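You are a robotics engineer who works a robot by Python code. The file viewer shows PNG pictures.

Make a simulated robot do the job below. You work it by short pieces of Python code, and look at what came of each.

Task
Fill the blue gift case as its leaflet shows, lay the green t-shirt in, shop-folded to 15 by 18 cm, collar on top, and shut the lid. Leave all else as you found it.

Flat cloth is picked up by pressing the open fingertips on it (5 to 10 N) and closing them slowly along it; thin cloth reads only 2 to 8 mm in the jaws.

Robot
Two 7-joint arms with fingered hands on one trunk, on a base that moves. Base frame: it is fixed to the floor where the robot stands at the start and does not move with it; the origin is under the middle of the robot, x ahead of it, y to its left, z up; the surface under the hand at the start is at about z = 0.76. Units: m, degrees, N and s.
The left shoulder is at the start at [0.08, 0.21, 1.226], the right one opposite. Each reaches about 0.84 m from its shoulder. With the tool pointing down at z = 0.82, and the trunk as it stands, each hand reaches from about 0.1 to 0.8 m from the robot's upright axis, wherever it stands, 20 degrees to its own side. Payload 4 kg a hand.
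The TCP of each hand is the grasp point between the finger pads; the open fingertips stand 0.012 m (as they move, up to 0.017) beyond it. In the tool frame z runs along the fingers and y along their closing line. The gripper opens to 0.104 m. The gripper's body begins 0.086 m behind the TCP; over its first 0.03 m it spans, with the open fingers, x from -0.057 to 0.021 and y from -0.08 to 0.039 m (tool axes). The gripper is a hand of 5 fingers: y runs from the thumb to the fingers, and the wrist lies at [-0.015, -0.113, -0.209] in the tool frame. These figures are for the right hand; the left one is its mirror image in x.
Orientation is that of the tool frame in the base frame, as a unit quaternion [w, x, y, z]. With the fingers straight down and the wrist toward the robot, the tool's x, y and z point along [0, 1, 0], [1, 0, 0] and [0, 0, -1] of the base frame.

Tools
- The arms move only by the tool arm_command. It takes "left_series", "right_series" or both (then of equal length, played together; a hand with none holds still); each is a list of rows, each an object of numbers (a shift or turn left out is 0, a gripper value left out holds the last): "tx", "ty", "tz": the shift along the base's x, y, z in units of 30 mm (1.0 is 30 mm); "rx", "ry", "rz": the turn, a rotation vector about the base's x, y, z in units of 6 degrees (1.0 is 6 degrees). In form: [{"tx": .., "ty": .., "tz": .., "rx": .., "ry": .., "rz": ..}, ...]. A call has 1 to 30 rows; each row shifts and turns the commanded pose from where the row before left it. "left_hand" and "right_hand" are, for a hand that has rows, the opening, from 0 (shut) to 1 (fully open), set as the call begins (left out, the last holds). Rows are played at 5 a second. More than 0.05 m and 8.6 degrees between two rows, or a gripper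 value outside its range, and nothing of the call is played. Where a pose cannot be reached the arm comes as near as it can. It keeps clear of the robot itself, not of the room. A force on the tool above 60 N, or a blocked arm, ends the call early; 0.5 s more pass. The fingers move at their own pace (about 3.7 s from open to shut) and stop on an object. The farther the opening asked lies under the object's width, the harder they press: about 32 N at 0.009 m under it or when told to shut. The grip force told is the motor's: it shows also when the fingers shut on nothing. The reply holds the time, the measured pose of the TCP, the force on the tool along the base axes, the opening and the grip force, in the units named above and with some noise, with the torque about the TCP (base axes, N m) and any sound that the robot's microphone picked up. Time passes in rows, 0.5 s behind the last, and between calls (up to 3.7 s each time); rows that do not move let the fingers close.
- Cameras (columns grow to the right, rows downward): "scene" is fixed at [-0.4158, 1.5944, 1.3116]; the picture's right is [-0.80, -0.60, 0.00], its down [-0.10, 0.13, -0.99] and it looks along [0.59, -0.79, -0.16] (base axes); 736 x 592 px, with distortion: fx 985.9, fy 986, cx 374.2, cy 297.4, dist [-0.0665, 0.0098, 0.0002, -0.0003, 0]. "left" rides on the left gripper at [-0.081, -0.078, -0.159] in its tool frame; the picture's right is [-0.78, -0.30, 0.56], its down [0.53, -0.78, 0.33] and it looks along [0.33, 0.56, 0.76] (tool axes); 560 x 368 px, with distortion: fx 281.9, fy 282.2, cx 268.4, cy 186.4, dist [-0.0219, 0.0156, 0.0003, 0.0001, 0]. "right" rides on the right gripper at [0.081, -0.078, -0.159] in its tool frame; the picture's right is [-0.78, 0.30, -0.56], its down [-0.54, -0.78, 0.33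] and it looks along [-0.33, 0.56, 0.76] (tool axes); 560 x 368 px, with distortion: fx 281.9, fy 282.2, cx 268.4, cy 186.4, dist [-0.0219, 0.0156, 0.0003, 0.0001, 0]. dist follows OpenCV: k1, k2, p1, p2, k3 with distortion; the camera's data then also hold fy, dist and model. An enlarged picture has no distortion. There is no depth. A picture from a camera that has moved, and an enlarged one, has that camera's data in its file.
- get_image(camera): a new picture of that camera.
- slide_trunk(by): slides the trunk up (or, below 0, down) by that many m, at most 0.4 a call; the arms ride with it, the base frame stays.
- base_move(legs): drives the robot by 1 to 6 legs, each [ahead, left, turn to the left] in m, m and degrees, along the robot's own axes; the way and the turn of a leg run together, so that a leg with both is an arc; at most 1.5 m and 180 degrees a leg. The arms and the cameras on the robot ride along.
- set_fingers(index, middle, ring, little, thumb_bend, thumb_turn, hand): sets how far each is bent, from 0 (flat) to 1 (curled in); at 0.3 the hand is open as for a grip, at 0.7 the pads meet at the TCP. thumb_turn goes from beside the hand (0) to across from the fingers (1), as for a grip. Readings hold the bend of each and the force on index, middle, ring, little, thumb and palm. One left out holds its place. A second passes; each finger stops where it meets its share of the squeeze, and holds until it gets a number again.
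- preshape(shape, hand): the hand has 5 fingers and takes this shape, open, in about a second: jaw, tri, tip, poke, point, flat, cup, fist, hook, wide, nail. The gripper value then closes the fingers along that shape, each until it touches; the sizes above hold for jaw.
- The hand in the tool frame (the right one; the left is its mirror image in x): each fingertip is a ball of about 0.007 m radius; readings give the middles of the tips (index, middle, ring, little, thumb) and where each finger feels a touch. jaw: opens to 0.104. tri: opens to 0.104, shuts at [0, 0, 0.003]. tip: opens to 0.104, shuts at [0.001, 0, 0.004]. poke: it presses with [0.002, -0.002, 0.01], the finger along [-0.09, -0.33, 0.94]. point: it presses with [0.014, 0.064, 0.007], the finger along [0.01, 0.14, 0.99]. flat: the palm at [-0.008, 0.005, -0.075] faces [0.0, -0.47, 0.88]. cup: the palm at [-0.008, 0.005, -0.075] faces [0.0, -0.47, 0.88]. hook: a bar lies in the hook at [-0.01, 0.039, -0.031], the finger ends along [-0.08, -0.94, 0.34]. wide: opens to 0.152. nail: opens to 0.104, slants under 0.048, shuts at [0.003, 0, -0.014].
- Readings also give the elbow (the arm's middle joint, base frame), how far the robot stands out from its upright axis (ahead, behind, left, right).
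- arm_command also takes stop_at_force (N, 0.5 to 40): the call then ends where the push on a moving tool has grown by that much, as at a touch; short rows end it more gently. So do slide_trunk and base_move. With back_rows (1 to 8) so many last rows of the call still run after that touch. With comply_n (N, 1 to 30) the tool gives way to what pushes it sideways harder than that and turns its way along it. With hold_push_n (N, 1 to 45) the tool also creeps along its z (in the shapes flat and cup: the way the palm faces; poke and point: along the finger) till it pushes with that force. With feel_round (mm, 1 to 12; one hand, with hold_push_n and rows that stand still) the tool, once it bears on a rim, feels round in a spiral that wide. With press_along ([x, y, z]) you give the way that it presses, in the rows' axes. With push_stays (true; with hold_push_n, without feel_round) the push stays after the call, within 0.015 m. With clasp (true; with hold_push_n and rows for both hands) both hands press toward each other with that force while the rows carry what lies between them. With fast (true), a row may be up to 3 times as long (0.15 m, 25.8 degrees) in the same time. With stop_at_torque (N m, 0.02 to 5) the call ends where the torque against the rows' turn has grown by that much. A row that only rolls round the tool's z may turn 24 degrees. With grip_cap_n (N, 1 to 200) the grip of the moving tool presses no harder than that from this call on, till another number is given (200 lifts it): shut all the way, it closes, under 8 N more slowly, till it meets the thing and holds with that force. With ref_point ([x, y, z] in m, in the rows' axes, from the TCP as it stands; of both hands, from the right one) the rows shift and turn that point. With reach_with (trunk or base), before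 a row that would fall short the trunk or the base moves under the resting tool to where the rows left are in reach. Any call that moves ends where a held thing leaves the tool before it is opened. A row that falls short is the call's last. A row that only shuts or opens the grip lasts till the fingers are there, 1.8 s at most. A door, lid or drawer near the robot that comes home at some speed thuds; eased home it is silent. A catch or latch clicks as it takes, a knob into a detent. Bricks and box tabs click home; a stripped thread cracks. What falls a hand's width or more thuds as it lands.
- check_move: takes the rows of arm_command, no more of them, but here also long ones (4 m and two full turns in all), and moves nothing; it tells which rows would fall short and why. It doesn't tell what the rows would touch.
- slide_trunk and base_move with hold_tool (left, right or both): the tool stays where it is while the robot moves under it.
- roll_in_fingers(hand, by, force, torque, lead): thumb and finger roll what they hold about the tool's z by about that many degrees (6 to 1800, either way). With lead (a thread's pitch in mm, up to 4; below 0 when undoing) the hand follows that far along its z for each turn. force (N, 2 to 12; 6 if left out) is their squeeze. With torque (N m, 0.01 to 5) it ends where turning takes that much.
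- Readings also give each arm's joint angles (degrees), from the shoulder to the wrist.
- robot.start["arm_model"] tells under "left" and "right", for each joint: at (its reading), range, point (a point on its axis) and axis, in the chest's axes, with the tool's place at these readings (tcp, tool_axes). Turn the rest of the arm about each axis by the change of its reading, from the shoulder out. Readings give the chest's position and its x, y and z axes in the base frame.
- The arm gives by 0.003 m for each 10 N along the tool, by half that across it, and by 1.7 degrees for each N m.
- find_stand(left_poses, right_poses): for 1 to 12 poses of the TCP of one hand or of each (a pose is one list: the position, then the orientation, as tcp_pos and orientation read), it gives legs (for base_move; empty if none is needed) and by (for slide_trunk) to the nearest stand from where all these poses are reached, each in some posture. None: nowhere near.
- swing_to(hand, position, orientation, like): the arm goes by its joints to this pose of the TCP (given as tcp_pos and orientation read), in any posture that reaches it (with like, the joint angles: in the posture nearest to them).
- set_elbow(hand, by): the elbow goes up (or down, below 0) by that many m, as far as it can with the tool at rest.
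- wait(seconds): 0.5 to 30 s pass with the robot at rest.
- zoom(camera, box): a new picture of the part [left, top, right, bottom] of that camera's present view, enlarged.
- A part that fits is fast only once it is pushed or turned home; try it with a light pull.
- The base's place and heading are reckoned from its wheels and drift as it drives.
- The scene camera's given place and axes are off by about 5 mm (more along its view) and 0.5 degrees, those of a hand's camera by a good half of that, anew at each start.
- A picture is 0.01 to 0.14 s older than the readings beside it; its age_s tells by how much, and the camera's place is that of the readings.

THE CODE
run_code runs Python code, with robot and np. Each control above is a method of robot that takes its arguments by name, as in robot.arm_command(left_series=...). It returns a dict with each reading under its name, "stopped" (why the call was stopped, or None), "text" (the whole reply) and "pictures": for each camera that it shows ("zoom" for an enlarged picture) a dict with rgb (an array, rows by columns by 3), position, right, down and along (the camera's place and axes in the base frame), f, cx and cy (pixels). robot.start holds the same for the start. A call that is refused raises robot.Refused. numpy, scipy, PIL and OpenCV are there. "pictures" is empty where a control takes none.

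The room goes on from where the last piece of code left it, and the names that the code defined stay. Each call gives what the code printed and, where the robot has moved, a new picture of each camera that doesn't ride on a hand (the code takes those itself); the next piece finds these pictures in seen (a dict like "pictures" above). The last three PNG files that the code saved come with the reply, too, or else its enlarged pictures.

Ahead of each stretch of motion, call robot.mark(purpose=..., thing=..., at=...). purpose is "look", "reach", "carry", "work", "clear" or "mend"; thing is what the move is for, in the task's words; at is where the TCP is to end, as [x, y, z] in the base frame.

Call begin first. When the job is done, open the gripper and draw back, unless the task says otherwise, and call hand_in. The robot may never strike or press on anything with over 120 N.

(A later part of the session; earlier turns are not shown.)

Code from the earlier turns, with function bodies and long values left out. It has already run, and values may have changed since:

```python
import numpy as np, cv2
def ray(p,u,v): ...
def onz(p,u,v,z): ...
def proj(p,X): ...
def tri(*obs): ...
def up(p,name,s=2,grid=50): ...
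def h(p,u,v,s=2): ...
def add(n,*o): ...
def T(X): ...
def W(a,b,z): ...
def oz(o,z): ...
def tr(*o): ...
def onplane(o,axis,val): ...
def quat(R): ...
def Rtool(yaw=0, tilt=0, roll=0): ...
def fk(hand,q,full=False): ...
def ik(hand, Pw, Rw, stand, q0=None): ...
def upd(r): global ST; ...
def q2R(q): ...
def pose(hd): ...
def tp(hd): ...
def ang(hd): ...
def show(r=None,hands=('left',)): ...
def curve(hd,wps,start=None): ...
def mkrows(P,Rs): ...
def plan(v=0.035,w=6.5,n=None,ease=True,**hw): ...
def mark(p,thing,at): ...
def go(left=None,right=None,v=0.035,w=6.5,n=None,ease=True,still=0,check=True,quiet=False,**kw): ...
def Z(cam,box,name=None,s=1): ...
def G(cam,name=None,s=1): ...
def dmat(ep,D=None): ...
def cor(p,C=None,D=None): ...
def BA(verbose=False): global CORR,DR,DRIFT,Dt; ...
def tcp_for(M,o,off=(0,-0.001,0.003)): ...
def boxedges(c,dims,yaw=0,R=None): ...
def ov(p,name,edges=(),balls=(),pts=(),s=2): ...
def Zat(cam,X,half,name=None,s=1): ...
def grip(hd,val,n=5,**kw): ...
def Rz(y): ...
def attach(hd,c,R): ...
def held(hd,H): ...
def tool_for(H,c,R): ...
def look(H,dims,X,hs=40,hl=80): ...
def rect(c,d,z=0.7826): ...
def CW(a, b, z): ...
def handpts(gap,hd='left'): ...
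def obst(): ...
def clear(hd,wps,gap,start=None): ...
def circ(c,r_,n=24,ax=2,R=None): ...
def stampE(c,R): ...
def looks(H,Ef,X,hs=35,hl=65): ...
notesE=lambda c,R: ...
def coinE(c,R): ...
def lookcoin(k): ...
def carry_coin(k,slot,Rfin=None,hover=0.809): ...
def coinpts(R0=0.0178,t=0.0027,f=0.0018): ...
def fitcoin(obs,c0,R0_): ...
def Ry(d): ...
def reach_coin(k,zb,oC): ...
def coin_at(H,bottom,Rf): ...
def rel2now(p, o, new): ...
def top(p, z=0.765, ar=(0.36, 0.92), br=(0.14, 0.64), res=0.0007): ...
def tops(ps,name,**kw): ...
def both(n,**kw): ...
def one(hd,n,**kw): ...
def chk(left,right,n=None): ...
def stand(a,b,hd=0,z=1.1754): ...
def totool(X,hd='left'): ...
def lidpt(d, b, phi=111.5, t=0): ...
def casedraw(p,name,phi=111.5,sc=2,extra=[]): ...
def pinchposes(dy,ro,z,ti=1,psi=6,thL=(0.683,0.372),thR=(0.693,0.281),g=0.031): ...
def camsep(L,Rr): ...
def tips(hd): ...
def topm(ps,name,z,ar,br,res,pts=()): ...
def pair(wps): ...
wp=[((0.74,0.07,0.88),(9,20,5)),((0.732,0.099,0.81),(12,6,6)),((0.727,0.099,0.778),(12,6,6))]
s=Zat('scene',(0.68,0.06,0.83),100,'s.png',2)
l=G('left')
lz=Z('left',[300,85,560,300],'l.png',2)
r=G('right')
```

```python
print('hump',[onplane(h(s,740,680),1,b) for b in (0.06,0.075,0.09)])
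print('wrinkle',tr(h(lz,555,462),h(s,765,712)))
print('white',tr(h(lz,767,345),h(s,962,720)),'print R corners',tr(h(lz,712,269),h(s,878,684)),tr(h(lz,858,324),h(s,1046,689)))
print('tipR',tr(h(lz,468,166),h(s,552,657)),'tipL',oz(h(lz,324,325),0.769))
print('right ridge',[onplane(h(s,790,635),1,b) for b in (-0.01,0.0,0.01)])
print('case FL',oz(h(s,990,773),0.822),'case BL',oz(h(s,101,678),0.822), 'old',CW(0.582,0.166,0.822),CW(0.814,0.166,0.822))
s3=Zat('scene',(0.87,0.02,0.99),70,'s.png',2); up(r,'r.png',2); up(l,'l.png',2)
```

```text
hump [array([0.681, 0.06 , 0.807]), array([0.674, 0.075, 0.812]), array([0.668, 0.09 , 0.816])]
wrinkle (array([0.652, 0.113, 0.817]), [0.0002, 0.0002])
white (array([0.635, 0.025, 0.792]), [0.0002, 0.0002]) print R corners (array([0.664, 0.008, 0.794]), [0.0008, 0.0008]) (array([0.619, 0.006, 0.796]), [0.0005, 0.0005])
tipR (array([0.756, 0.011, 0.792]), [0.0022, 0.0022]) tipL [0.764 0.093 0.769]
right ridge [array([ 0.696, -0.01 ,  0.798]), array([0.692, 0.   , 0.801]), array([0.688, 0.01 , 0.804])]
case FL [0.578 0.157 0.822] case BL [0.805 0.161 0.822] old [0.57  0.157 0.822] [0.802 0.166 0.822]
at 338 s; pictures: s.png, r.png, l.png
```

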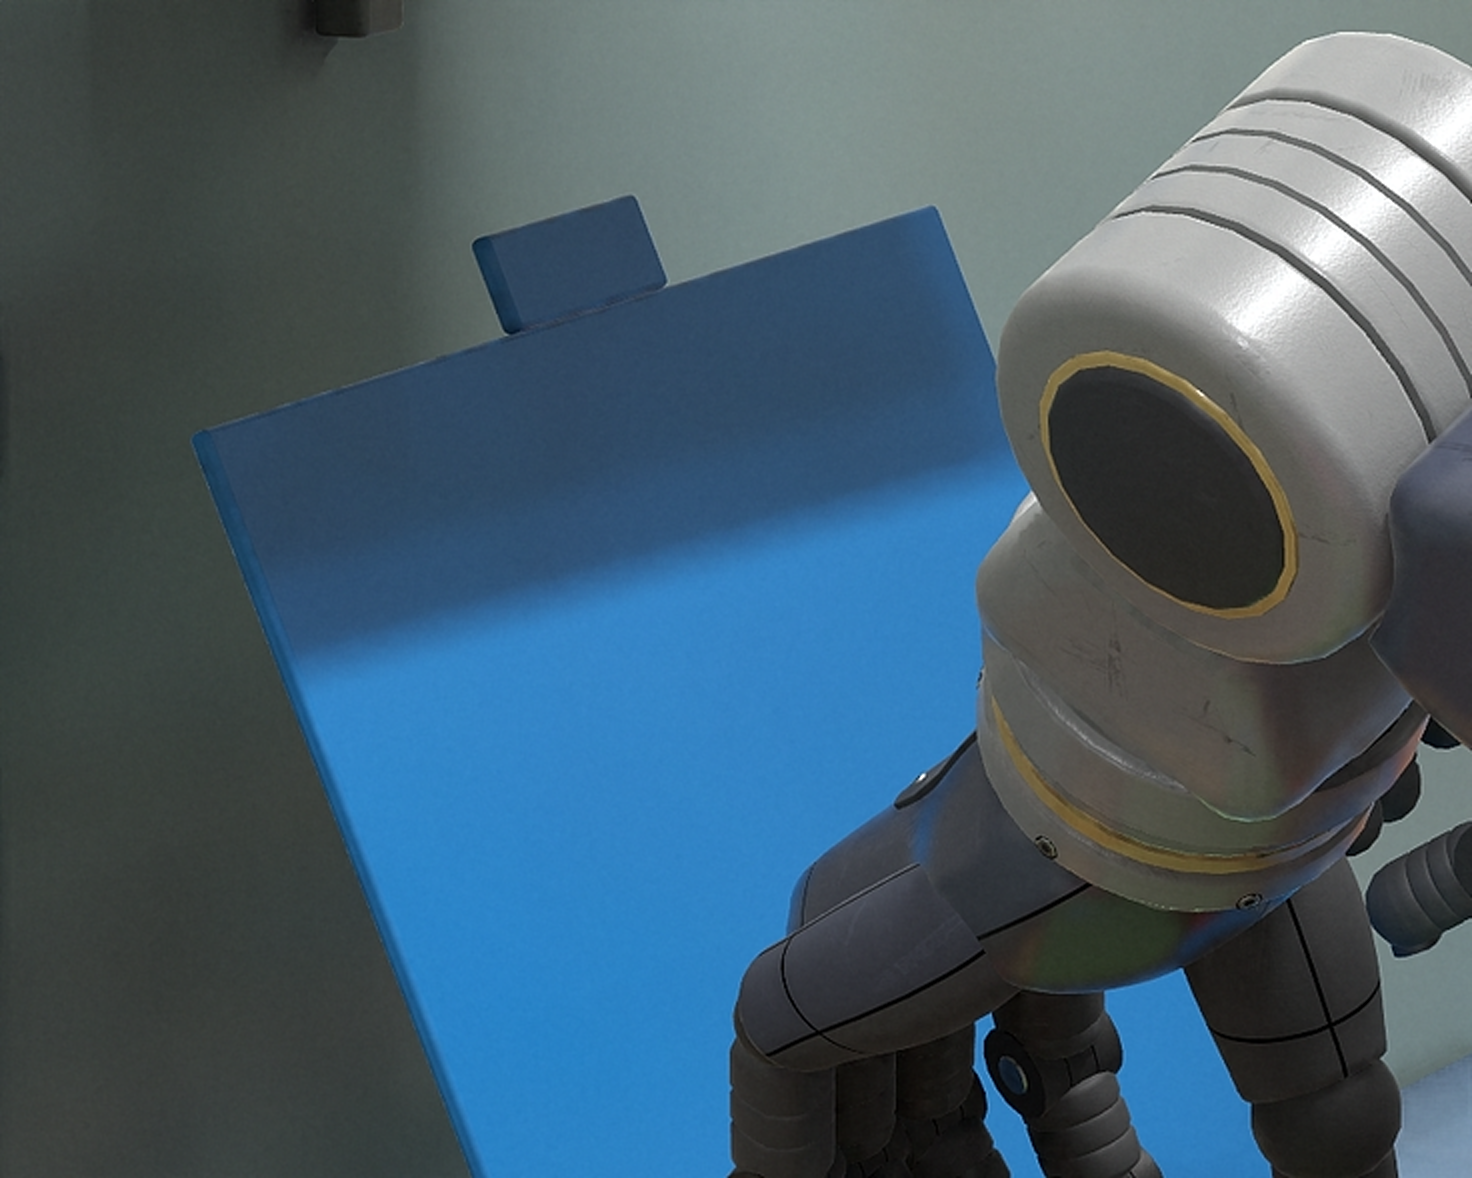

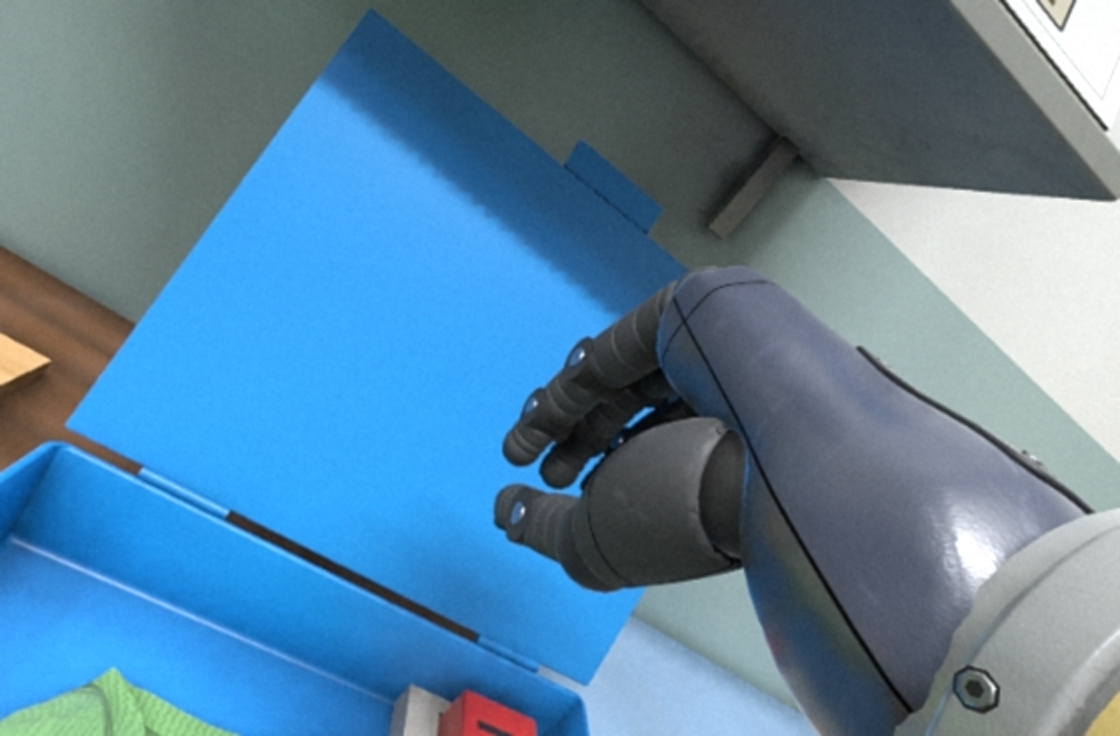

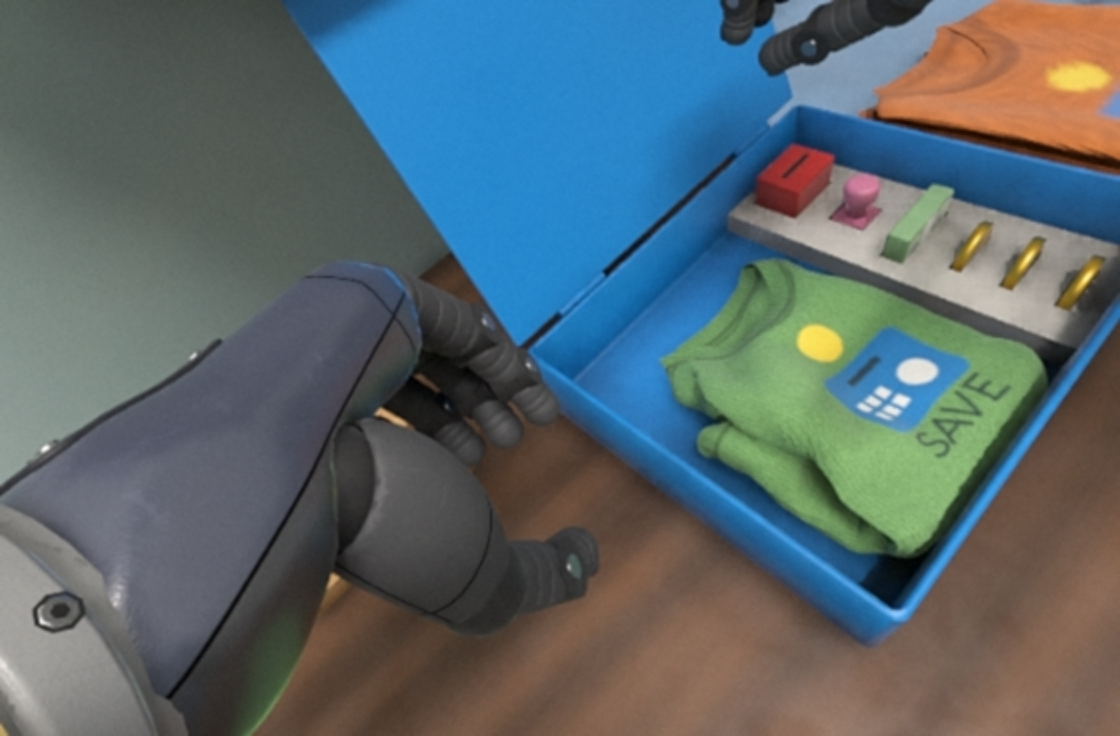

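```python
mark('work','green t-shirt',(0.664,0.10,0.791))
wp=[((0.685,0.08,0.885),(9,20,5)),((0.665,0.10,0.838),(12,6,6)),((0.665,0.10,0.791),(12,6,6))]
print(clear('right',wp,0.0))
r_=go(right=wp,v=0.019)
s=Zat('scene',(0.68,0.06,0.83),100,'s.png',2); l=Z('left',[300,85,560,300],'l.png',2); r=G('right','r.png',2)
```

```text
{'lid': (0.087, 0.0, 0), 'shelf': (0.125, 0.0, 17), 'wall': (0.246, 0.0, 0), 'rim': (0.039, 1.0, 6)}
t 341.3 stopped: None
right tcp [0.664 0.101 0.792] ang [11.5  6.   6. ] F [ 0.5 -0.5  4. ] gap 0.0032 grip 0.1 ff [0.0, 0.0, 0.0, 0.0, 0.0, 0.0] q [3.9, 28.2, -34.8, 79.2, 6.1, -60.1, 22.9]
  | right joints allow a turn about the tool's z of: [120.0, -110.0]
at 341 s; pictures: scene, s.png, l.png, r.png
```

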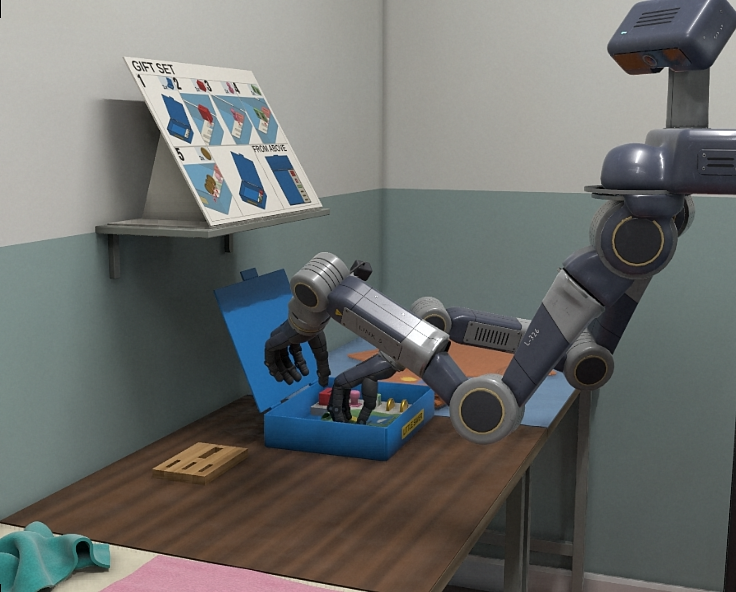

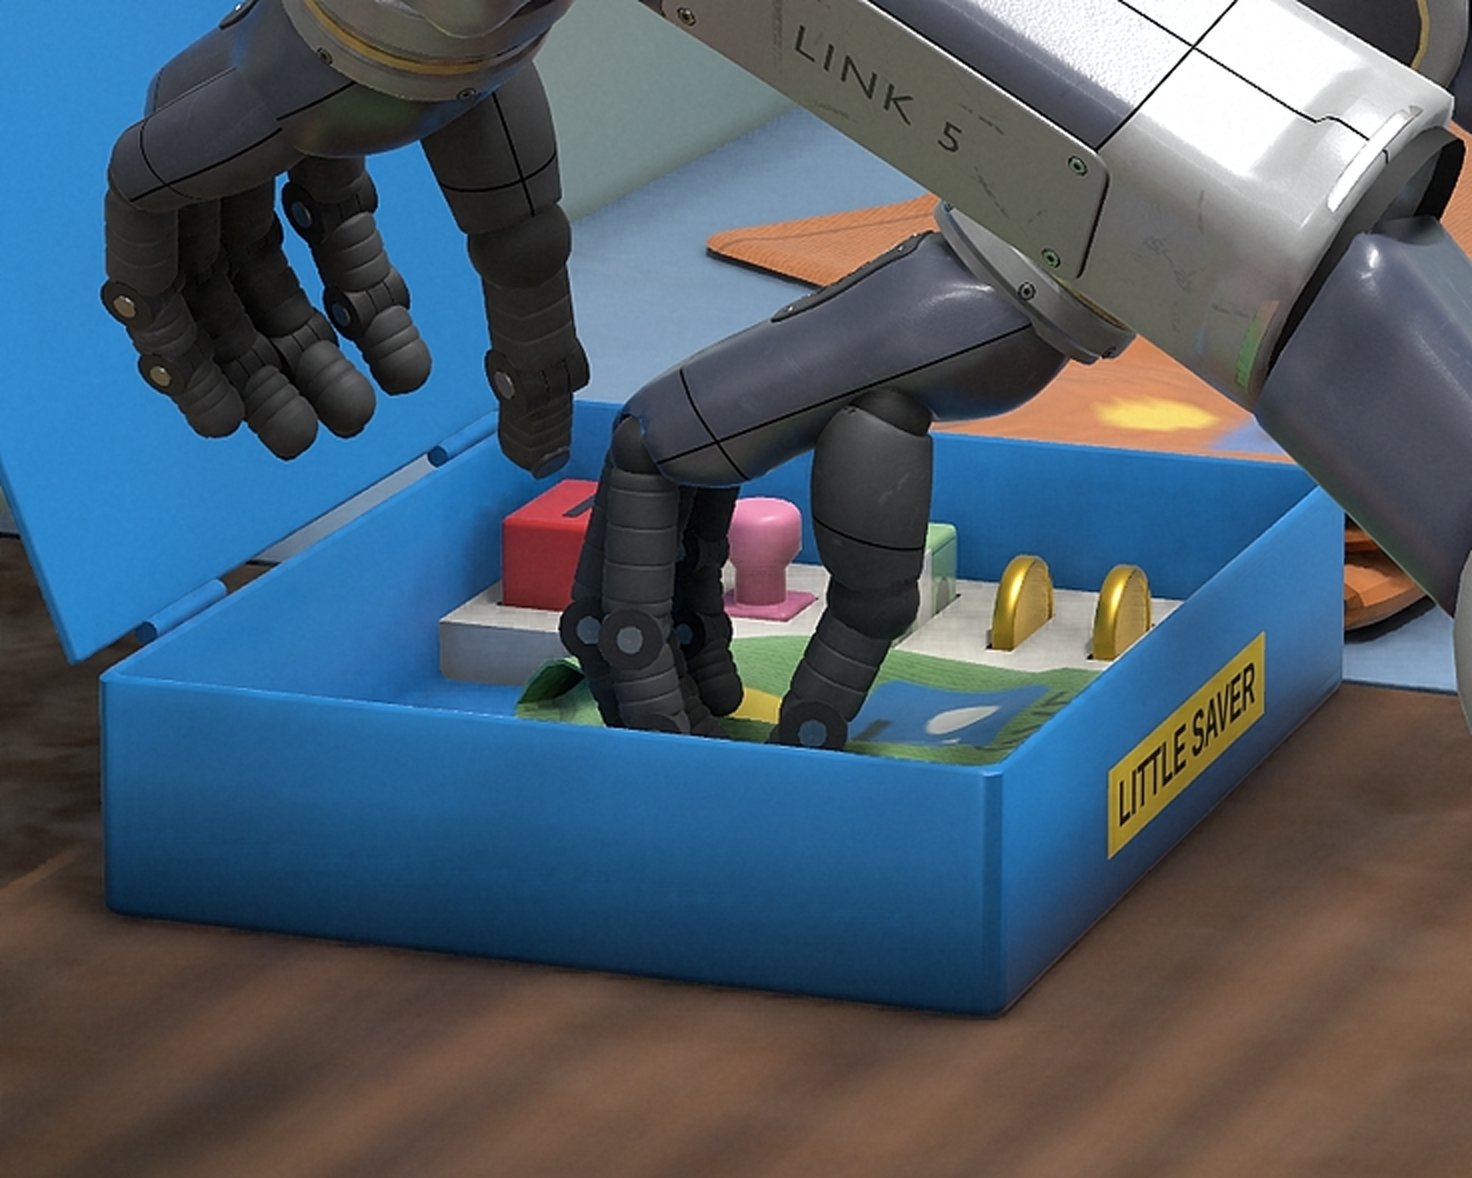

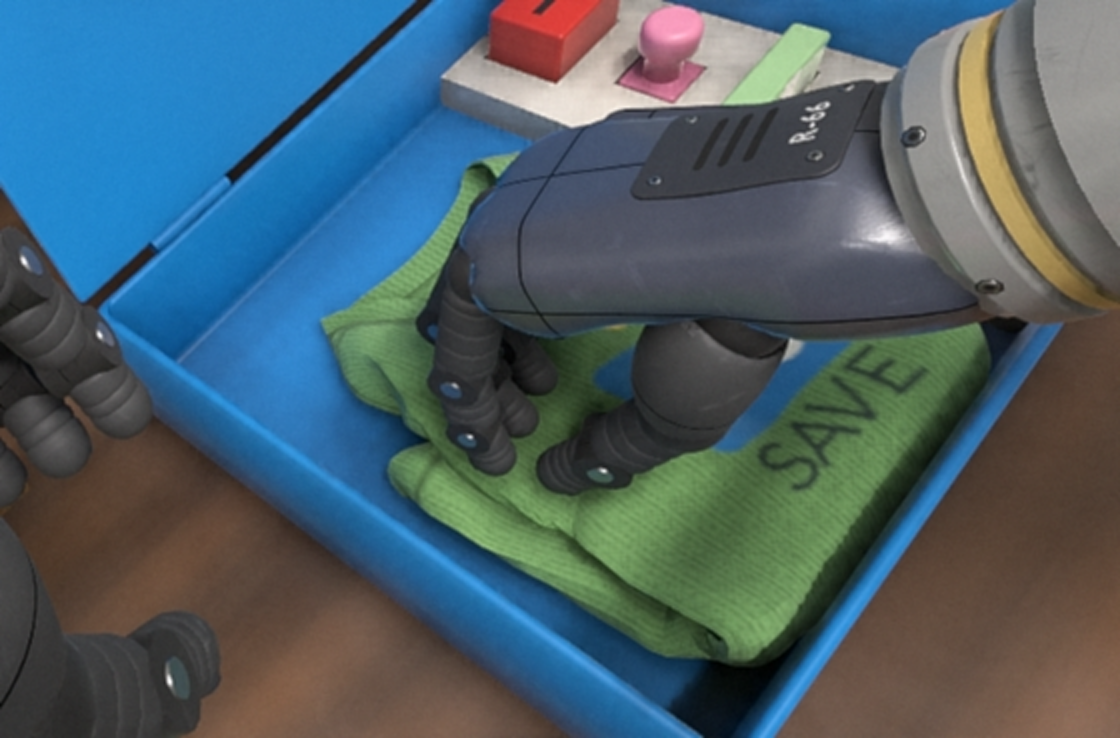

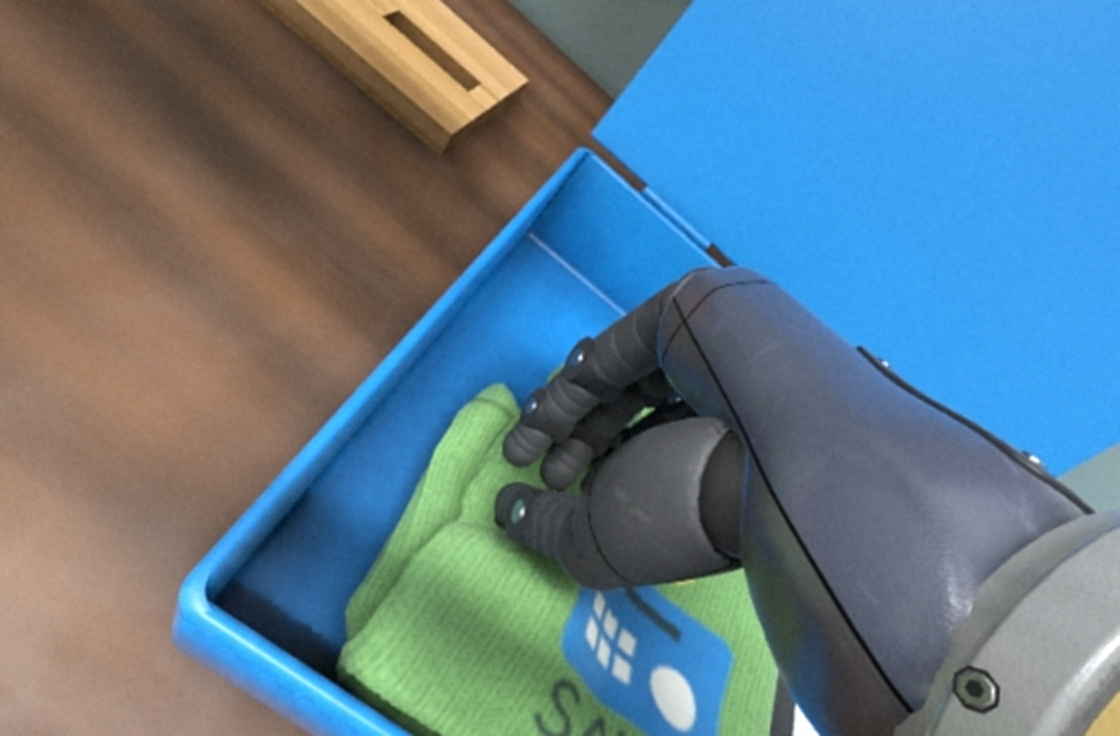

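```python
mark('reach','lid',(0.885,0.025,1.025))
r_=go(right=[((0.665,0.099,0.83),(11,8,6)),((0.685,0.08,0.885),(8,22,4))],v=0.028,ease=False)
wp=[((0.745,0.04,0.97),(4,42,1)),((0.81,0.025,1.025),(1.5,53,0))]
print(clear('right',wp,0.075))
r_=go(right=wp,v=0.025,w=5,right_hand=0.73)
s=Zat('scene',(0.68,0.06,0.83),100,'s.png',2); l=G('left'); lz=Z('left',[300,85,560,300],'l.png',2); r=G('right')
tops([lz],'t.png',z=0.782,ar=(0.56,0.82),br=(-0.08,0.18),res=0.0003)
```

```text
t 342.9 stopped: None
right tcp [0.685 0.079 0.883] ang [ 8.3 21.9  3.7] F [ 1.7 -1.7 -0.4] gap 0.0039 grip 0.1 ff [0.0, 0.1, 0.1, 0.1, 0.0, 0.1] q [7.2, 26.1, -35.4, 92.5, -4.2, -57.5, 25.9]
  | right joints allow a turn about the tool's z of: [160.0, -200.0]
{'lid': (0.05, 1.0, 0), 'shelf': (0.036, 1.0, 3), 'wall': (0.163, 1.0, 0), 'rim': (0.071, 0.0, 5)}
t 345.8 stopped: None
right tcp [0.81  0.025 1.025] ang [ 1.3 53.1  0.3] F [ 1.6 -3.6 -0.8] gap 0.0768 grip 0.0 ff [0.0, 0.0, 0.0, 0.1, 0.0, 0.0] q [4.4, 37.3, -27.8, 80.3, -30.8, -32.7, 43.8]
  | right joints allow a turn about the tool's z of: [160.0, -60.0]
at 346 s; pictures: scene, s.png, l.png, t.png
```

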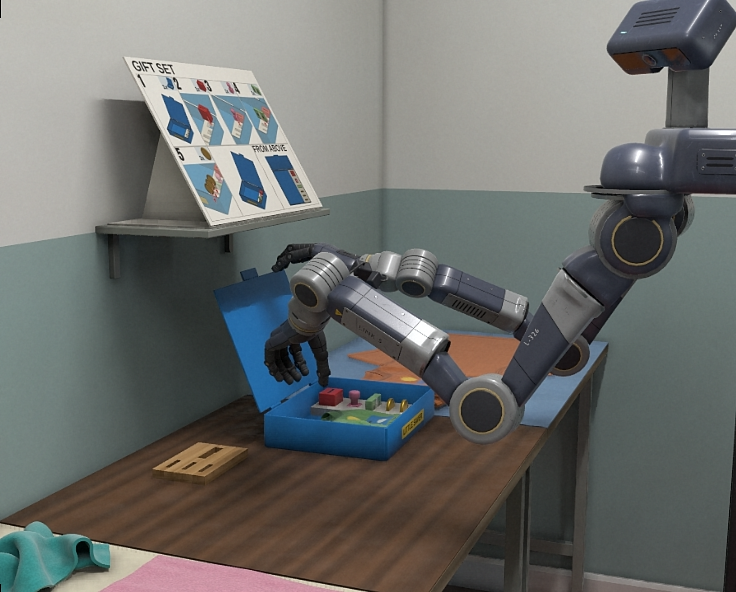

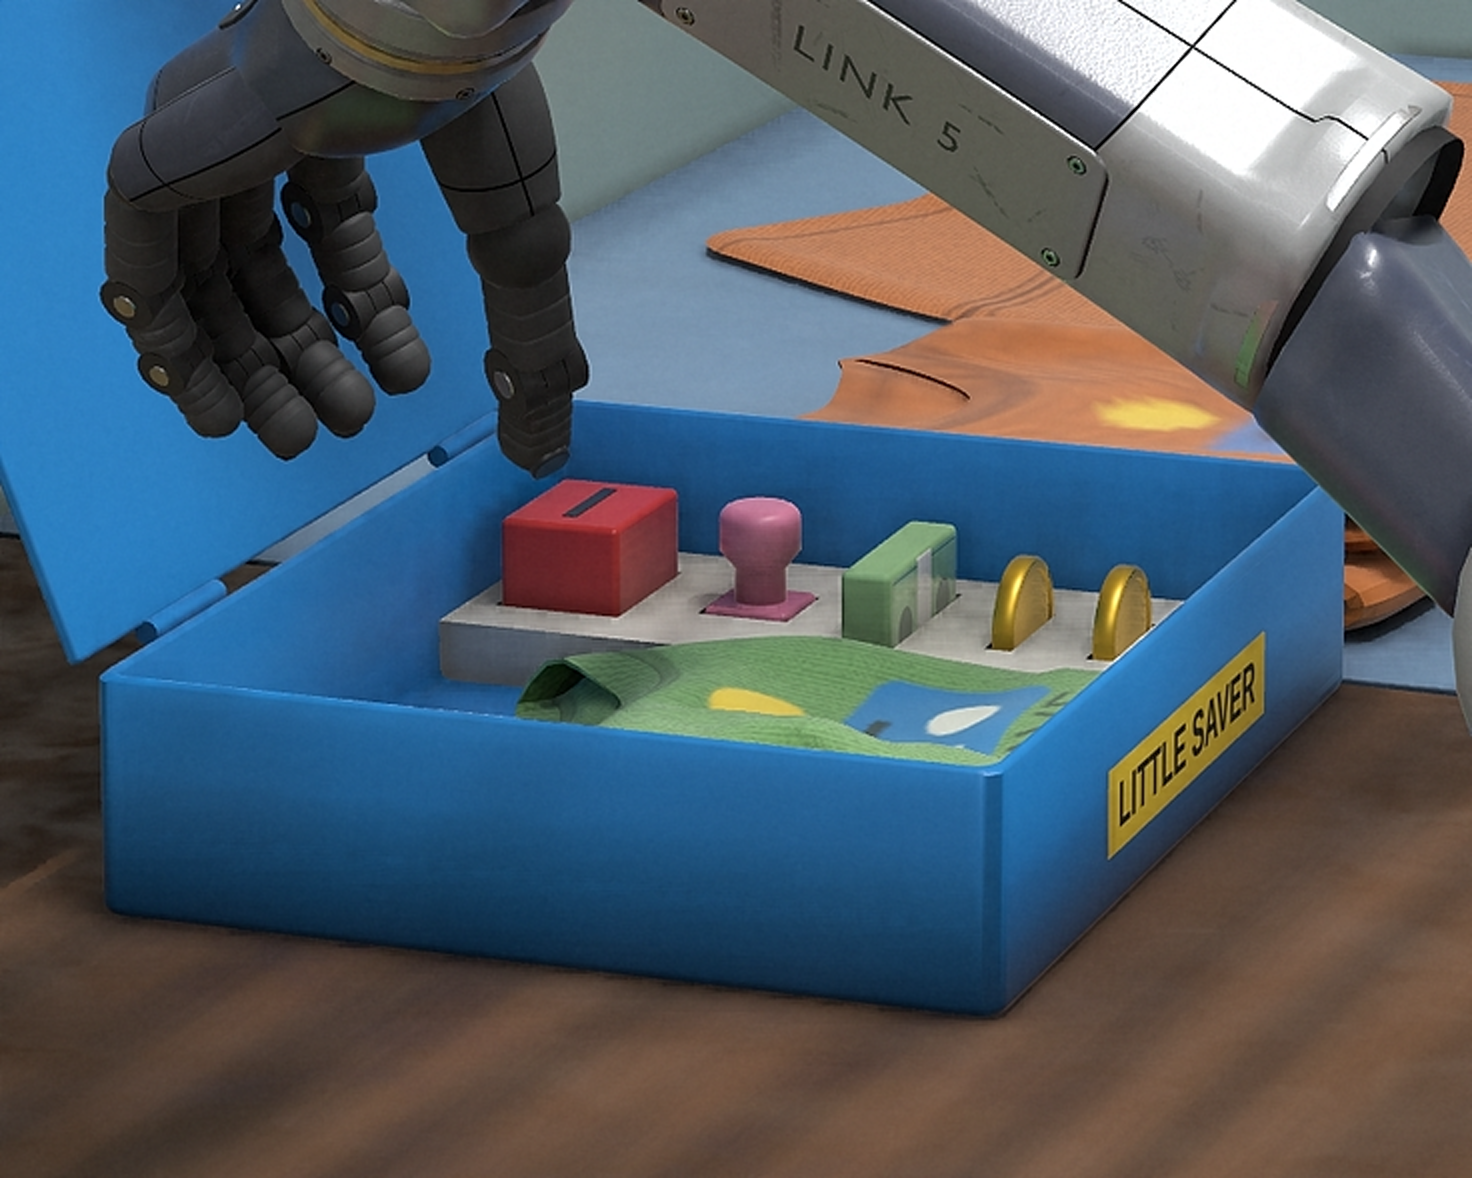

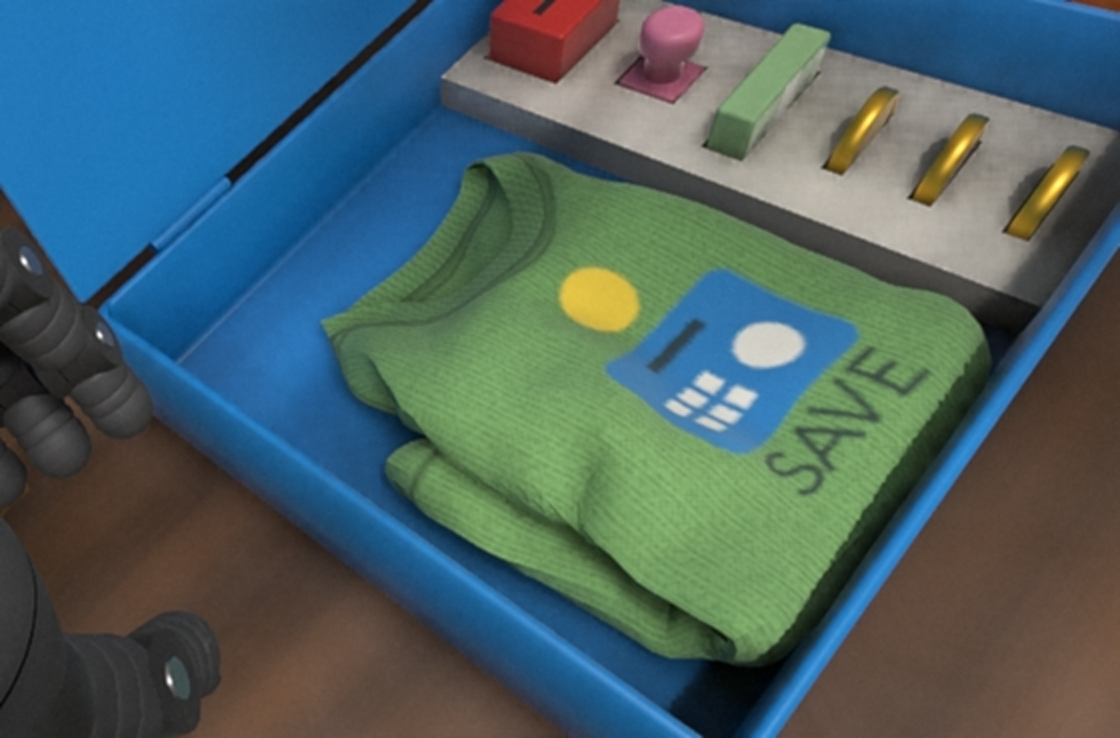

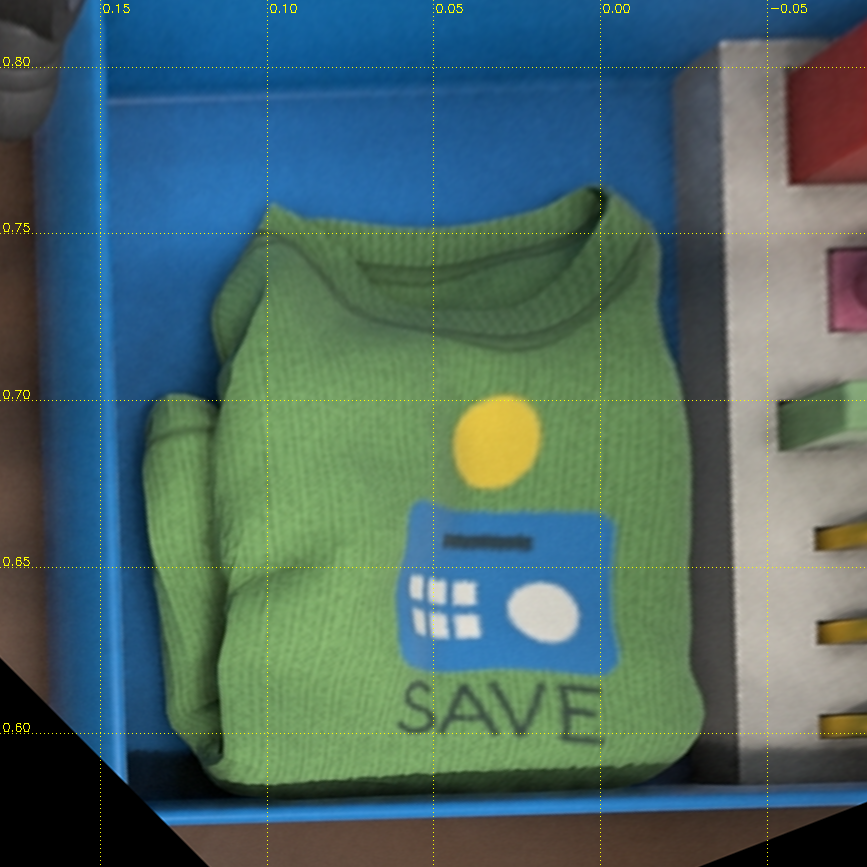

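```python
s3=Zat('scene',(0.86,0.03,1.07),70,'s.png',2); up(r,'r.png',2); up(l,'l.png',2)
print(tips('right'))
```

```text
[[ 0.84   0.031  1.058]
 [ 0.841  0.014  1.059]
 [ 0.839 -0.002  1.061]
 [ 0.827 -0.016  1.068]
 [ 0.785  0.025  0.986]]
at 346 s; pictures: s.png, r.png, l.png
```

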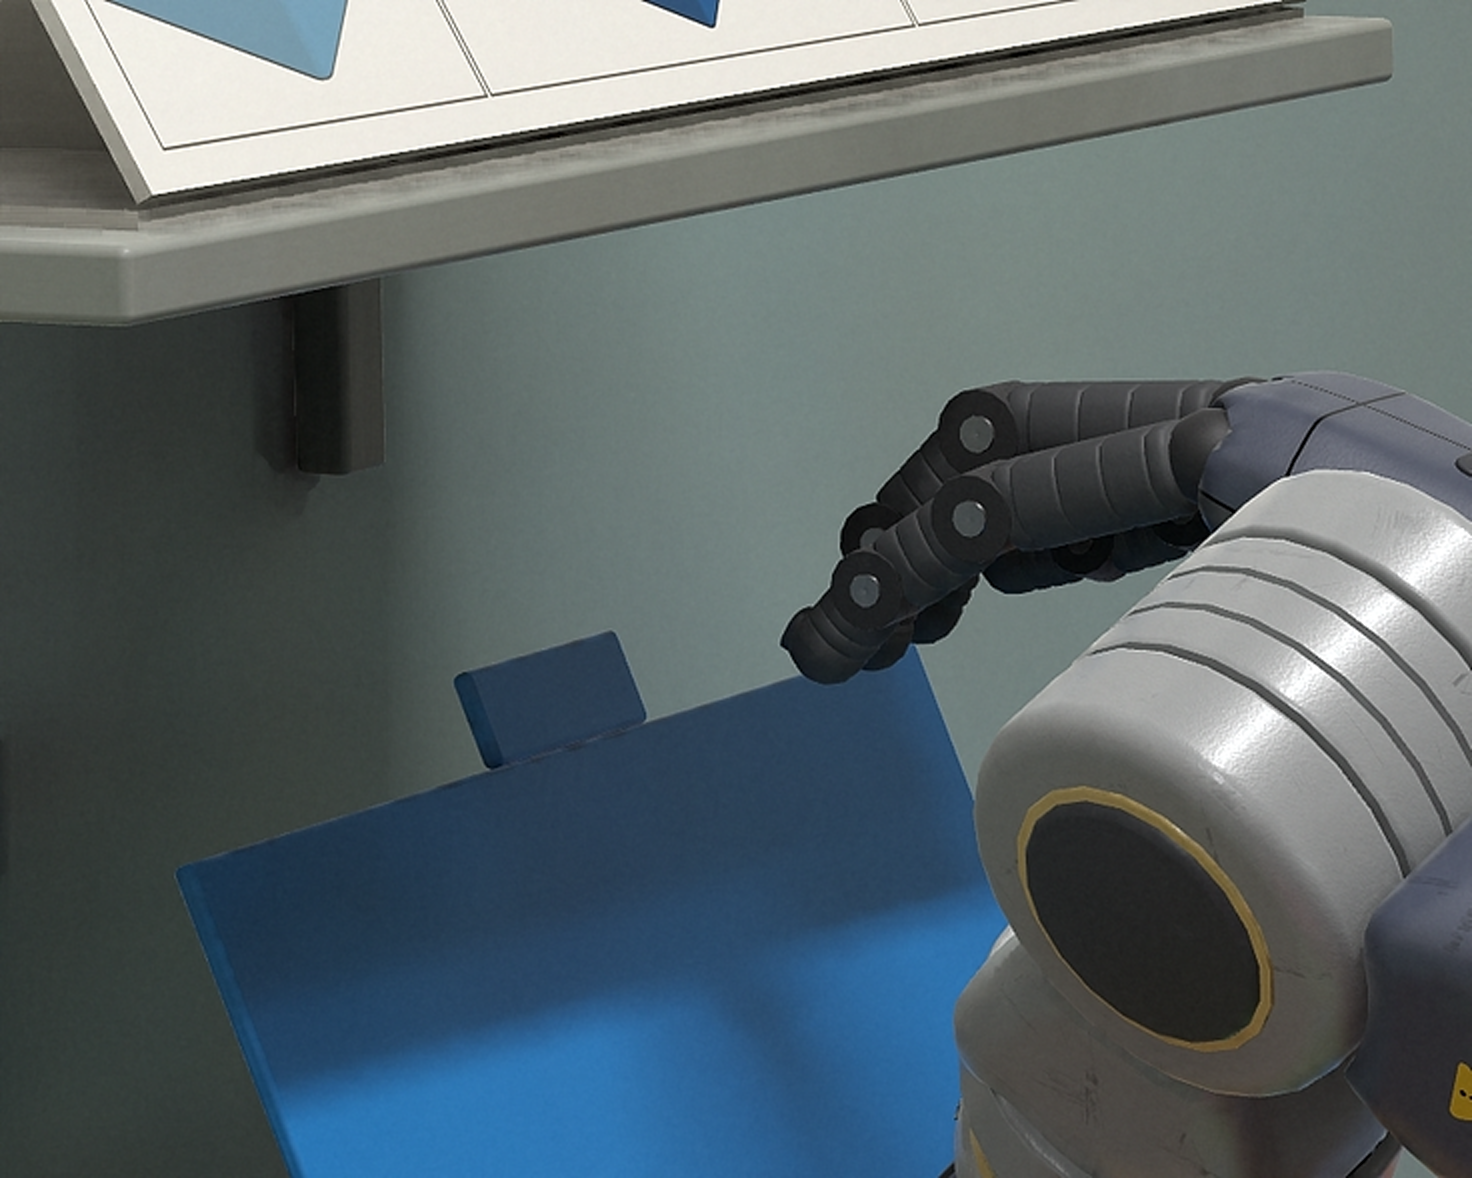

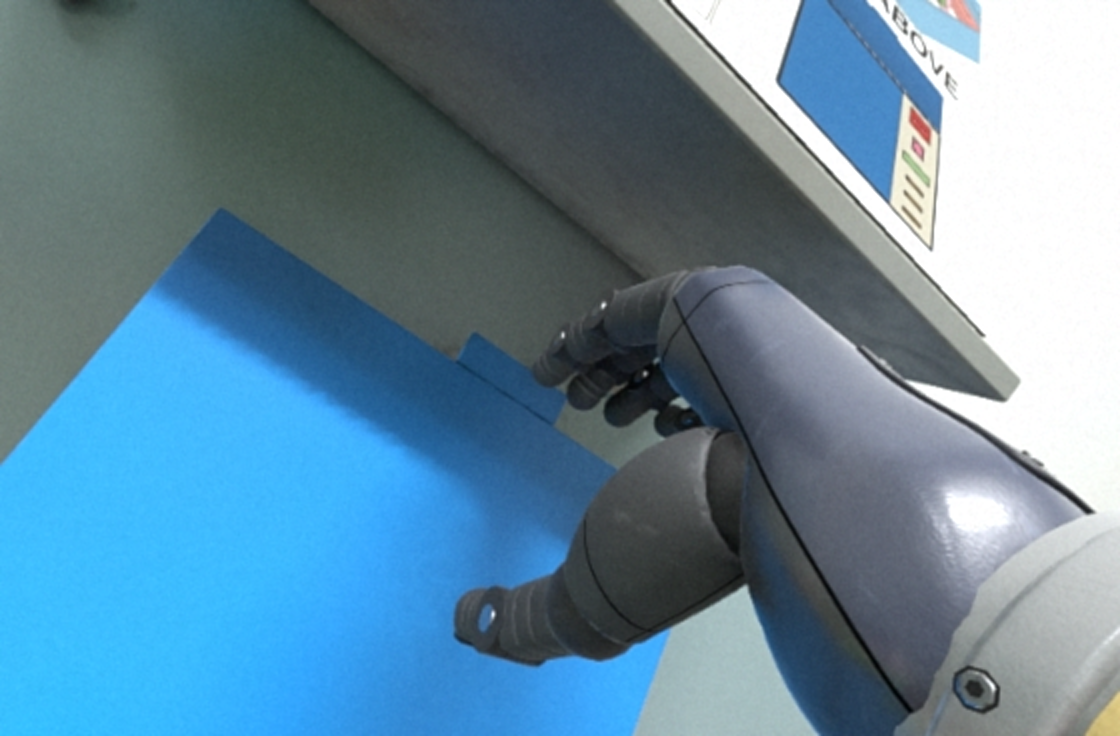

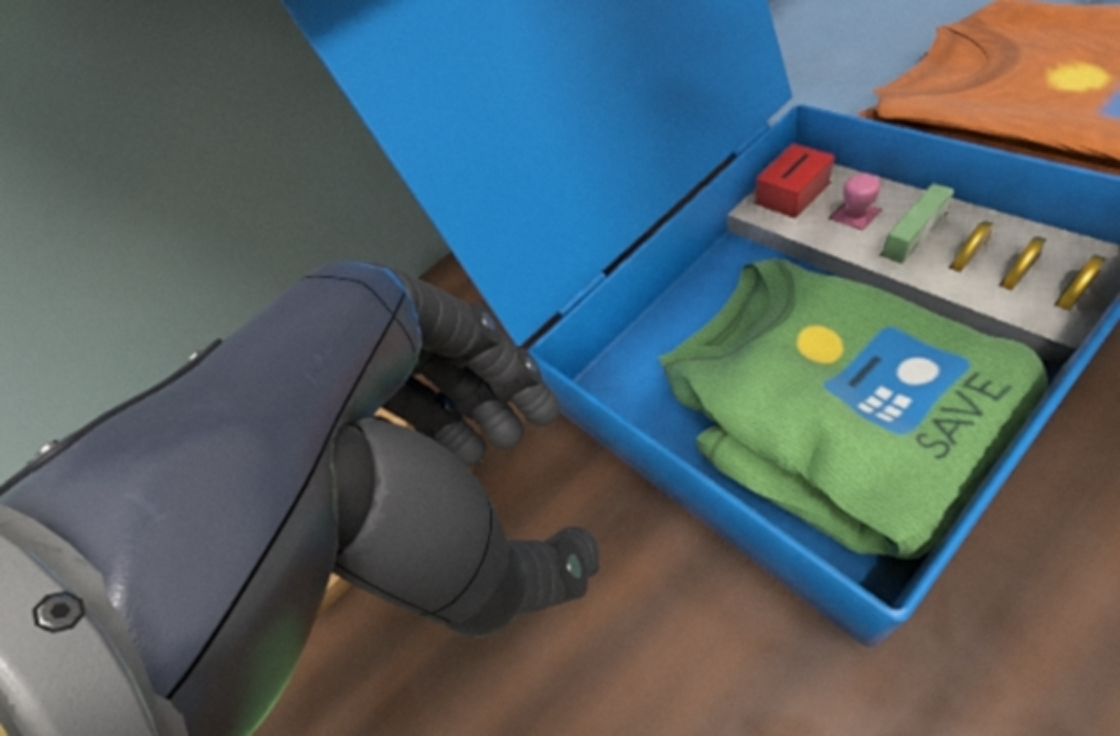

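```python
print('tab TL',tr(h(s3,469,672),h(r,473,333)))
print('tab BL',tr(h(s3,503,766),h(r,457,360)))
print('tab BR',tr(h(s3,647,718),h(r,553,425)))
print('lid TL',tr(h(s3,189,864),h(r,220,208)))
print('tab TR',onplane(h(s3,616,631),1,-0.002))
print('hinge L pin end',tr(h(s,146,633),h(lz,152,246)),'other end',tr(h(s,226,587),h(lz,230,181)))
print('hinge R',tr(h(s,437,456),h(l,735,155)))
print('lid BL',tr(h(s,76,663),h(l,527,347)))
print('shelf corner',tr(h(s3,1391,78),h(r,1006,402)), 'shelf L corner',onplane(h(s3,130,324),1,0.32))
print('hand top',onplane(h(s3,1330,371),1,0.02),'mid PIP top',onplane(h(s3,1000,382),1,0.015))
for nm,uv,b in [('iPIP',(968,518),0.04),('iDIP',(864,591),0.04),('itip',(822,655),0.031),('mPIP',(977,433),0.022),('mDIP',(872,541),0.022)]:
    X=onplane(h(s3,*uv),1,b); print(nm,X,totool(X,'right'))
print('FL rim',tr(h(s,992,772),h(l,893,615)),'BL rim',tr(h(s,104,677),h(l,533,352)),'BR rim',oz(h(l,797,106),0.822))
```

```text
tab TL (array([0.904, 0.051, 1.055]), [0.0018, 0.0018])
tab BL (array([0.897, 0.052, 1.04 ]), [0.0008, 0.0008])
tab BR (array([ 0.9  , -0.009,  1.039]), [0.0013, 0.0013])
lid TL (array([0.893, 0.167, 1.039]), [0.0015, 0.0015])
tab TR [ 0.903 -0.002  1.058]
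hinge L pin end (array([0.807, 0.132, 0.825]), [0.0003, 0.0003]) other end (array([0.806, 0.092, 0.826]), [0.0004, 0.0004])
hinge R (array([ 0.813, -0.049,  0.825]), [0.0009, 0.0009])
lid BL (array([0.808, 0.163, 0.824]), [0.003, 0.003])
shelf corner (array([ 0.798, -0.119,  1.153]), [0.0009, 0.0009]) shelf L corner [0.811 0.32  1.149]
hand top [0.749 0.02  1.113] mid PIP top [0.816 0.015 1.108]
iPIP [0.81  0.04  1.087] [ 0.015  0.05  -0.037]
iDIP [0.831 0.04  1.073] [ 0.014  0.051 -0.012]
itip [0.844 0.031 1.06 ] [0.005 0.049 0.006]
mPIP [0.817 0.022 1.1  ] [-0.003  0.064 -0.04 ]
mDIP [0.838 0.022 1.08 ] [-0.004  0.061 -0.011]
FL rim (array([0.578, 0.158, 0.822]), [0.0007, 0.0007]) BL rim (array([0.802, 0.162, 0.822]), [0.0017, 0.0017]) BR rim [ 0.811 -0.121  0.822]
at 346 s; pictures: none, as the robot has not moved
```

```python
HG=np.array([0.8095,0.825]); CYW=1.7
def fingers2d(g):
    out={}
    for nm,a0,da,pip in (('i',20,18,0.005),('m',45,10,0.019)):
        an=np.radians(a0+(0.045-g)/0.038*da); tip=np.array([g,0.004]); dip=tip+0.019*np.array([np.sin(an),-np.cos(an)])
        pp=np.array([g+pip+(0.045-g)*0.42,-0.039])
        out[nm]=np.r_[np.linspace(tip,dip,8),np.linspace(dip,pp,6)]
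    tip=np.array([-g,0.003]); ip=np.array([-g-0.003-(0.045-g)*0.1,-0.018]); mc=np.array([-0.035-(g-0.015)*0.45,-0.053])
    out['t']=np.r_[np.linspace(tip,ip,8),np.linspace(ip,mc,6)]
    return out
def h2w(P,tcp,th):
    t=np.radians(th); return tcp+P[:,:1]*np.array([np.cos(t),np.sin(t)])+P[:,1:]*np.array([np.sin(t),-np.cos(t)])
def lidco(X,phi):
    p=np.radians(phi); d=X-HG; return np.c_[d@np.array([-np.cos(p),np.sin(p)]),d@np.array([np.sin(p),np.cos(p)])]
def liddist(X,phi):
    c=lidco(X,phi); dr=np.maximum(c[:,0]-0.25,0); dt=np.maximum(np.maximum(c[:,1]-0.0015,-0.003-c[:,1]),0); return np.hypot(dr,dt)
def place(phi,th,g,rho,clr=0.0):
    F=fingers2d(g); p=np.radians(phi); u=np.array([-np.cos(p),np.sin(p)]); n=np.array([np.sin(p),np.cos(p)])
    off=h2w(F['i'][:1],np.zeros(2),th)[0]
    for t in np.arange(0.03,0.0,-0.0002):
        tcp=HG+rho*u+t*n-off
        if min(liddist(h2w(F[k],tcp,th),phi).min() for k in 'im')<=0.008+clr: break
    T_=h2w(F['t'],tcp,th); tc=liddist(T_,phi).min()-0.008; trho=lidco(T_[:1],phi)[0,0]
    topo=h2w(np.array([[0.0336,-0.1017],[0.0416,-0.088],[g+0.019+(0.045-g)*0.42+0.009,-0.04],[0.0,-0.129]]),tcp,th)
    sh=np.hypot(np.maximum(0.802-topo[:,0],0),np.maximum(1.149-topo[:,1],0)).min()
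    return tcp,dict(t=round(t,4),thumb=round(tc,4),thumb_rho=round(trho,3),shelf=round(sh,3))
for phi,th,g,rho in [(113,47,0.05,0.246),(110,47,0.044,0.245),(105,49,0.037,0.244),(100,51,0.031,0.244),(95,52,0.027,0.244),(90,52,0.024,0.244),(80,52,0.018,0.246),(70,52,0.017,0.244),(55,52,0.017,0.241),(40,51,0.017,0.237),(20,50,0.017,0.231),(5,50,0.017,0.226),(0,50,0.017,0.225)]:
    tcp,inf=place(phi,th,g,rho); print(phi,th,g,tcp,inf, h2w(fingers2d(g)['t'][:1],tcp,th)[0])
```

```text
113 47 0.05 [0.887 1.01 ] {'t': np.float64(0.0196), 'thumb': np.float64(0.0045), 'thumb_rho': np.float64(0.152), 'shelf': np.float64(0.045)} [0.855 0.971]
110 47 0.044 [0.877 1.02 ] {'t': np.float64(0.0182), 'thumb': np.float64(0.0061), 'thumb_rho': np.float64(0.164), 'shelf': np.float64(0.036)} [0.85  0.985]
105 49 0.037 [0.862 1.031] {'t': np.float64(0.0168), 'thumb': np.float64(0.0055), 'thumb_rho': np.float64(0.178), 'shelf': np.float64(0.026)} [0.84  1.001]
100 51 0.031 [0.844 1.041] {'t': np.float64(0.0152), 'thumb': np.float64(0.0047), 'thumb_rho': np.float64(0.19), 'shelf': np.float64(0.02)} [0.827 1.015]
95 52 0.027 [0.825 1.048] {'t': np.float64(0.0138), 'thumb': np.float64(0.0054), 'thumb_rho': np.float64(0.199), 'shelf': np.float64(0.025)} [0.81  1.025]
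90 52 0.024 [0.804 1.053] {'t': np.float64(0.0124), 'thumb': np.float64(0.0069), 'thumb_rho': np.float64(0.207), 'shelf': np.float64(0.024)} [0.792 1.032]
80 52 0.018 [0.763 1.057] {'t': np.float64(0.0102), 'thumb': np.float64(0.0062), 'thumb_rho': np.float64(0.223), 'shelf': np.float64(0.042)} [0.754 1.041]
70 52 0.017 [0.721 1.047] {'t': np.float64(0.0094), 'thumb': np.float64(0.009), 'thumb_rho': np.float64(0.227), 'shelf': np.float64(0.084)} [0.713 1.031]
55 52 0.017 [0.665 1.017] {'t': np.float64(0.0094), 'thumb': np.float64(0.0124), 'thumb_rho': np.float64(0.232), 'shelf': np.float64(0.147)} [0.657 1.002]
40 51 0.017 [0.62  0.974] {'t': np.float64(0.0094), 'thumb': np.float64(0.0136), 'thumb_rho': np.float64(0.237), 'shelf': np.float64(0.206)} [0.612 0.959]
20 50 0.017 [0.582 0.902] {'t': np.float64(0.0094), 'thumb': np.float64(0.0107), 'thumb_rho': np.float64(0.244), 'shelf': np.float64(0.278)} [0.573 0.887]
5 50 0.017 [0.571 0.844] {'t': np.float64(0.0094), 'thumb': np.float64(0.0048), 'thumb_rho': np.float64(0.246), 'shelf': np.float64(0.326)} [0.563 0.829]
0 50 0.017 [0.571 0.824] {'t': np.float64(0.0094), 'thumb': np.float64(0.0029), 'thumb_rho': np.float64(0.248), 'shelf': np.float64(0.341)} [0.562 0.809]
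at 346 s; pictures: none, as the robot has not moved
```

```python
wp=[((0.85,0.024,1.036),(CYW,50,0)),((0.882,0.024,1.035),(CYW,48,0)),((0.890,0.024,1.022),(CYW,47,0)),((0.889,0.024,1.0115),(CYW,47,0))]
P=np.array([[0.81,1.025,53]]+[[w_[0][0],w_[0][2],w_[1][1]] for w_ in wp]); F=fingers2d(0.05); mf=mt=ms=9
for i in range(len(P)-1):
    for x in np.linspace(P[i],P[i+1],12):
        mf=min(mf,min(liddist(h2w(F[k],x[:2],x[2]),113).min() for k in 'im')-0.008); mt=min(mt,liddist(h2w(F['t'],x[:2],x[2]),113).min()-0.008)
        ms=min(ms,1.149-h2w(np.array([[0.0336,-0.1017],[0.0416,-0.088],[0.076,-0.04]]),x[:2],x[2])[:,1].max())
print(mf,mt,ms)
mark('reach','lid',(0.889,0.024,1.0115))
r_=go(right=wp,v=0.013,right_hand=0.83)
print(tips('right'))
s3=Zat('scene',(0.87,0.03,1.05),70,'s.png',2); r=G('right','r.png',2)
```

```text
0.0027096640197626573 0.0029731489177062705 0.020979751197263807
t 348.8 stopped: None
right tcp [0.889 0.024 1.012] ang [ 1.5 47.1  0.1] F [ 0.9 -3.3 -0.2] gap 0.0867 grip 0.0 ff [0.0, 0.0, 0.0, 0.0, 0.0, 0.0] q [0.9, 52.3, -26.0, 56.8, -23.8, -28.5, 43.2]
  | right joints allow a turn about the tool's z of: [90.0, -30.0]
[[ 0.925  0.031  1.046]
 [ 0.926  0.014  1.046]
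 [ 0.925 -0.004  1.049]
 [ 0.912 -0.019  1.058]
 [ 0.857  0.022  0.972]]
at 349 s; pictures: scene, s.png, r.png
```

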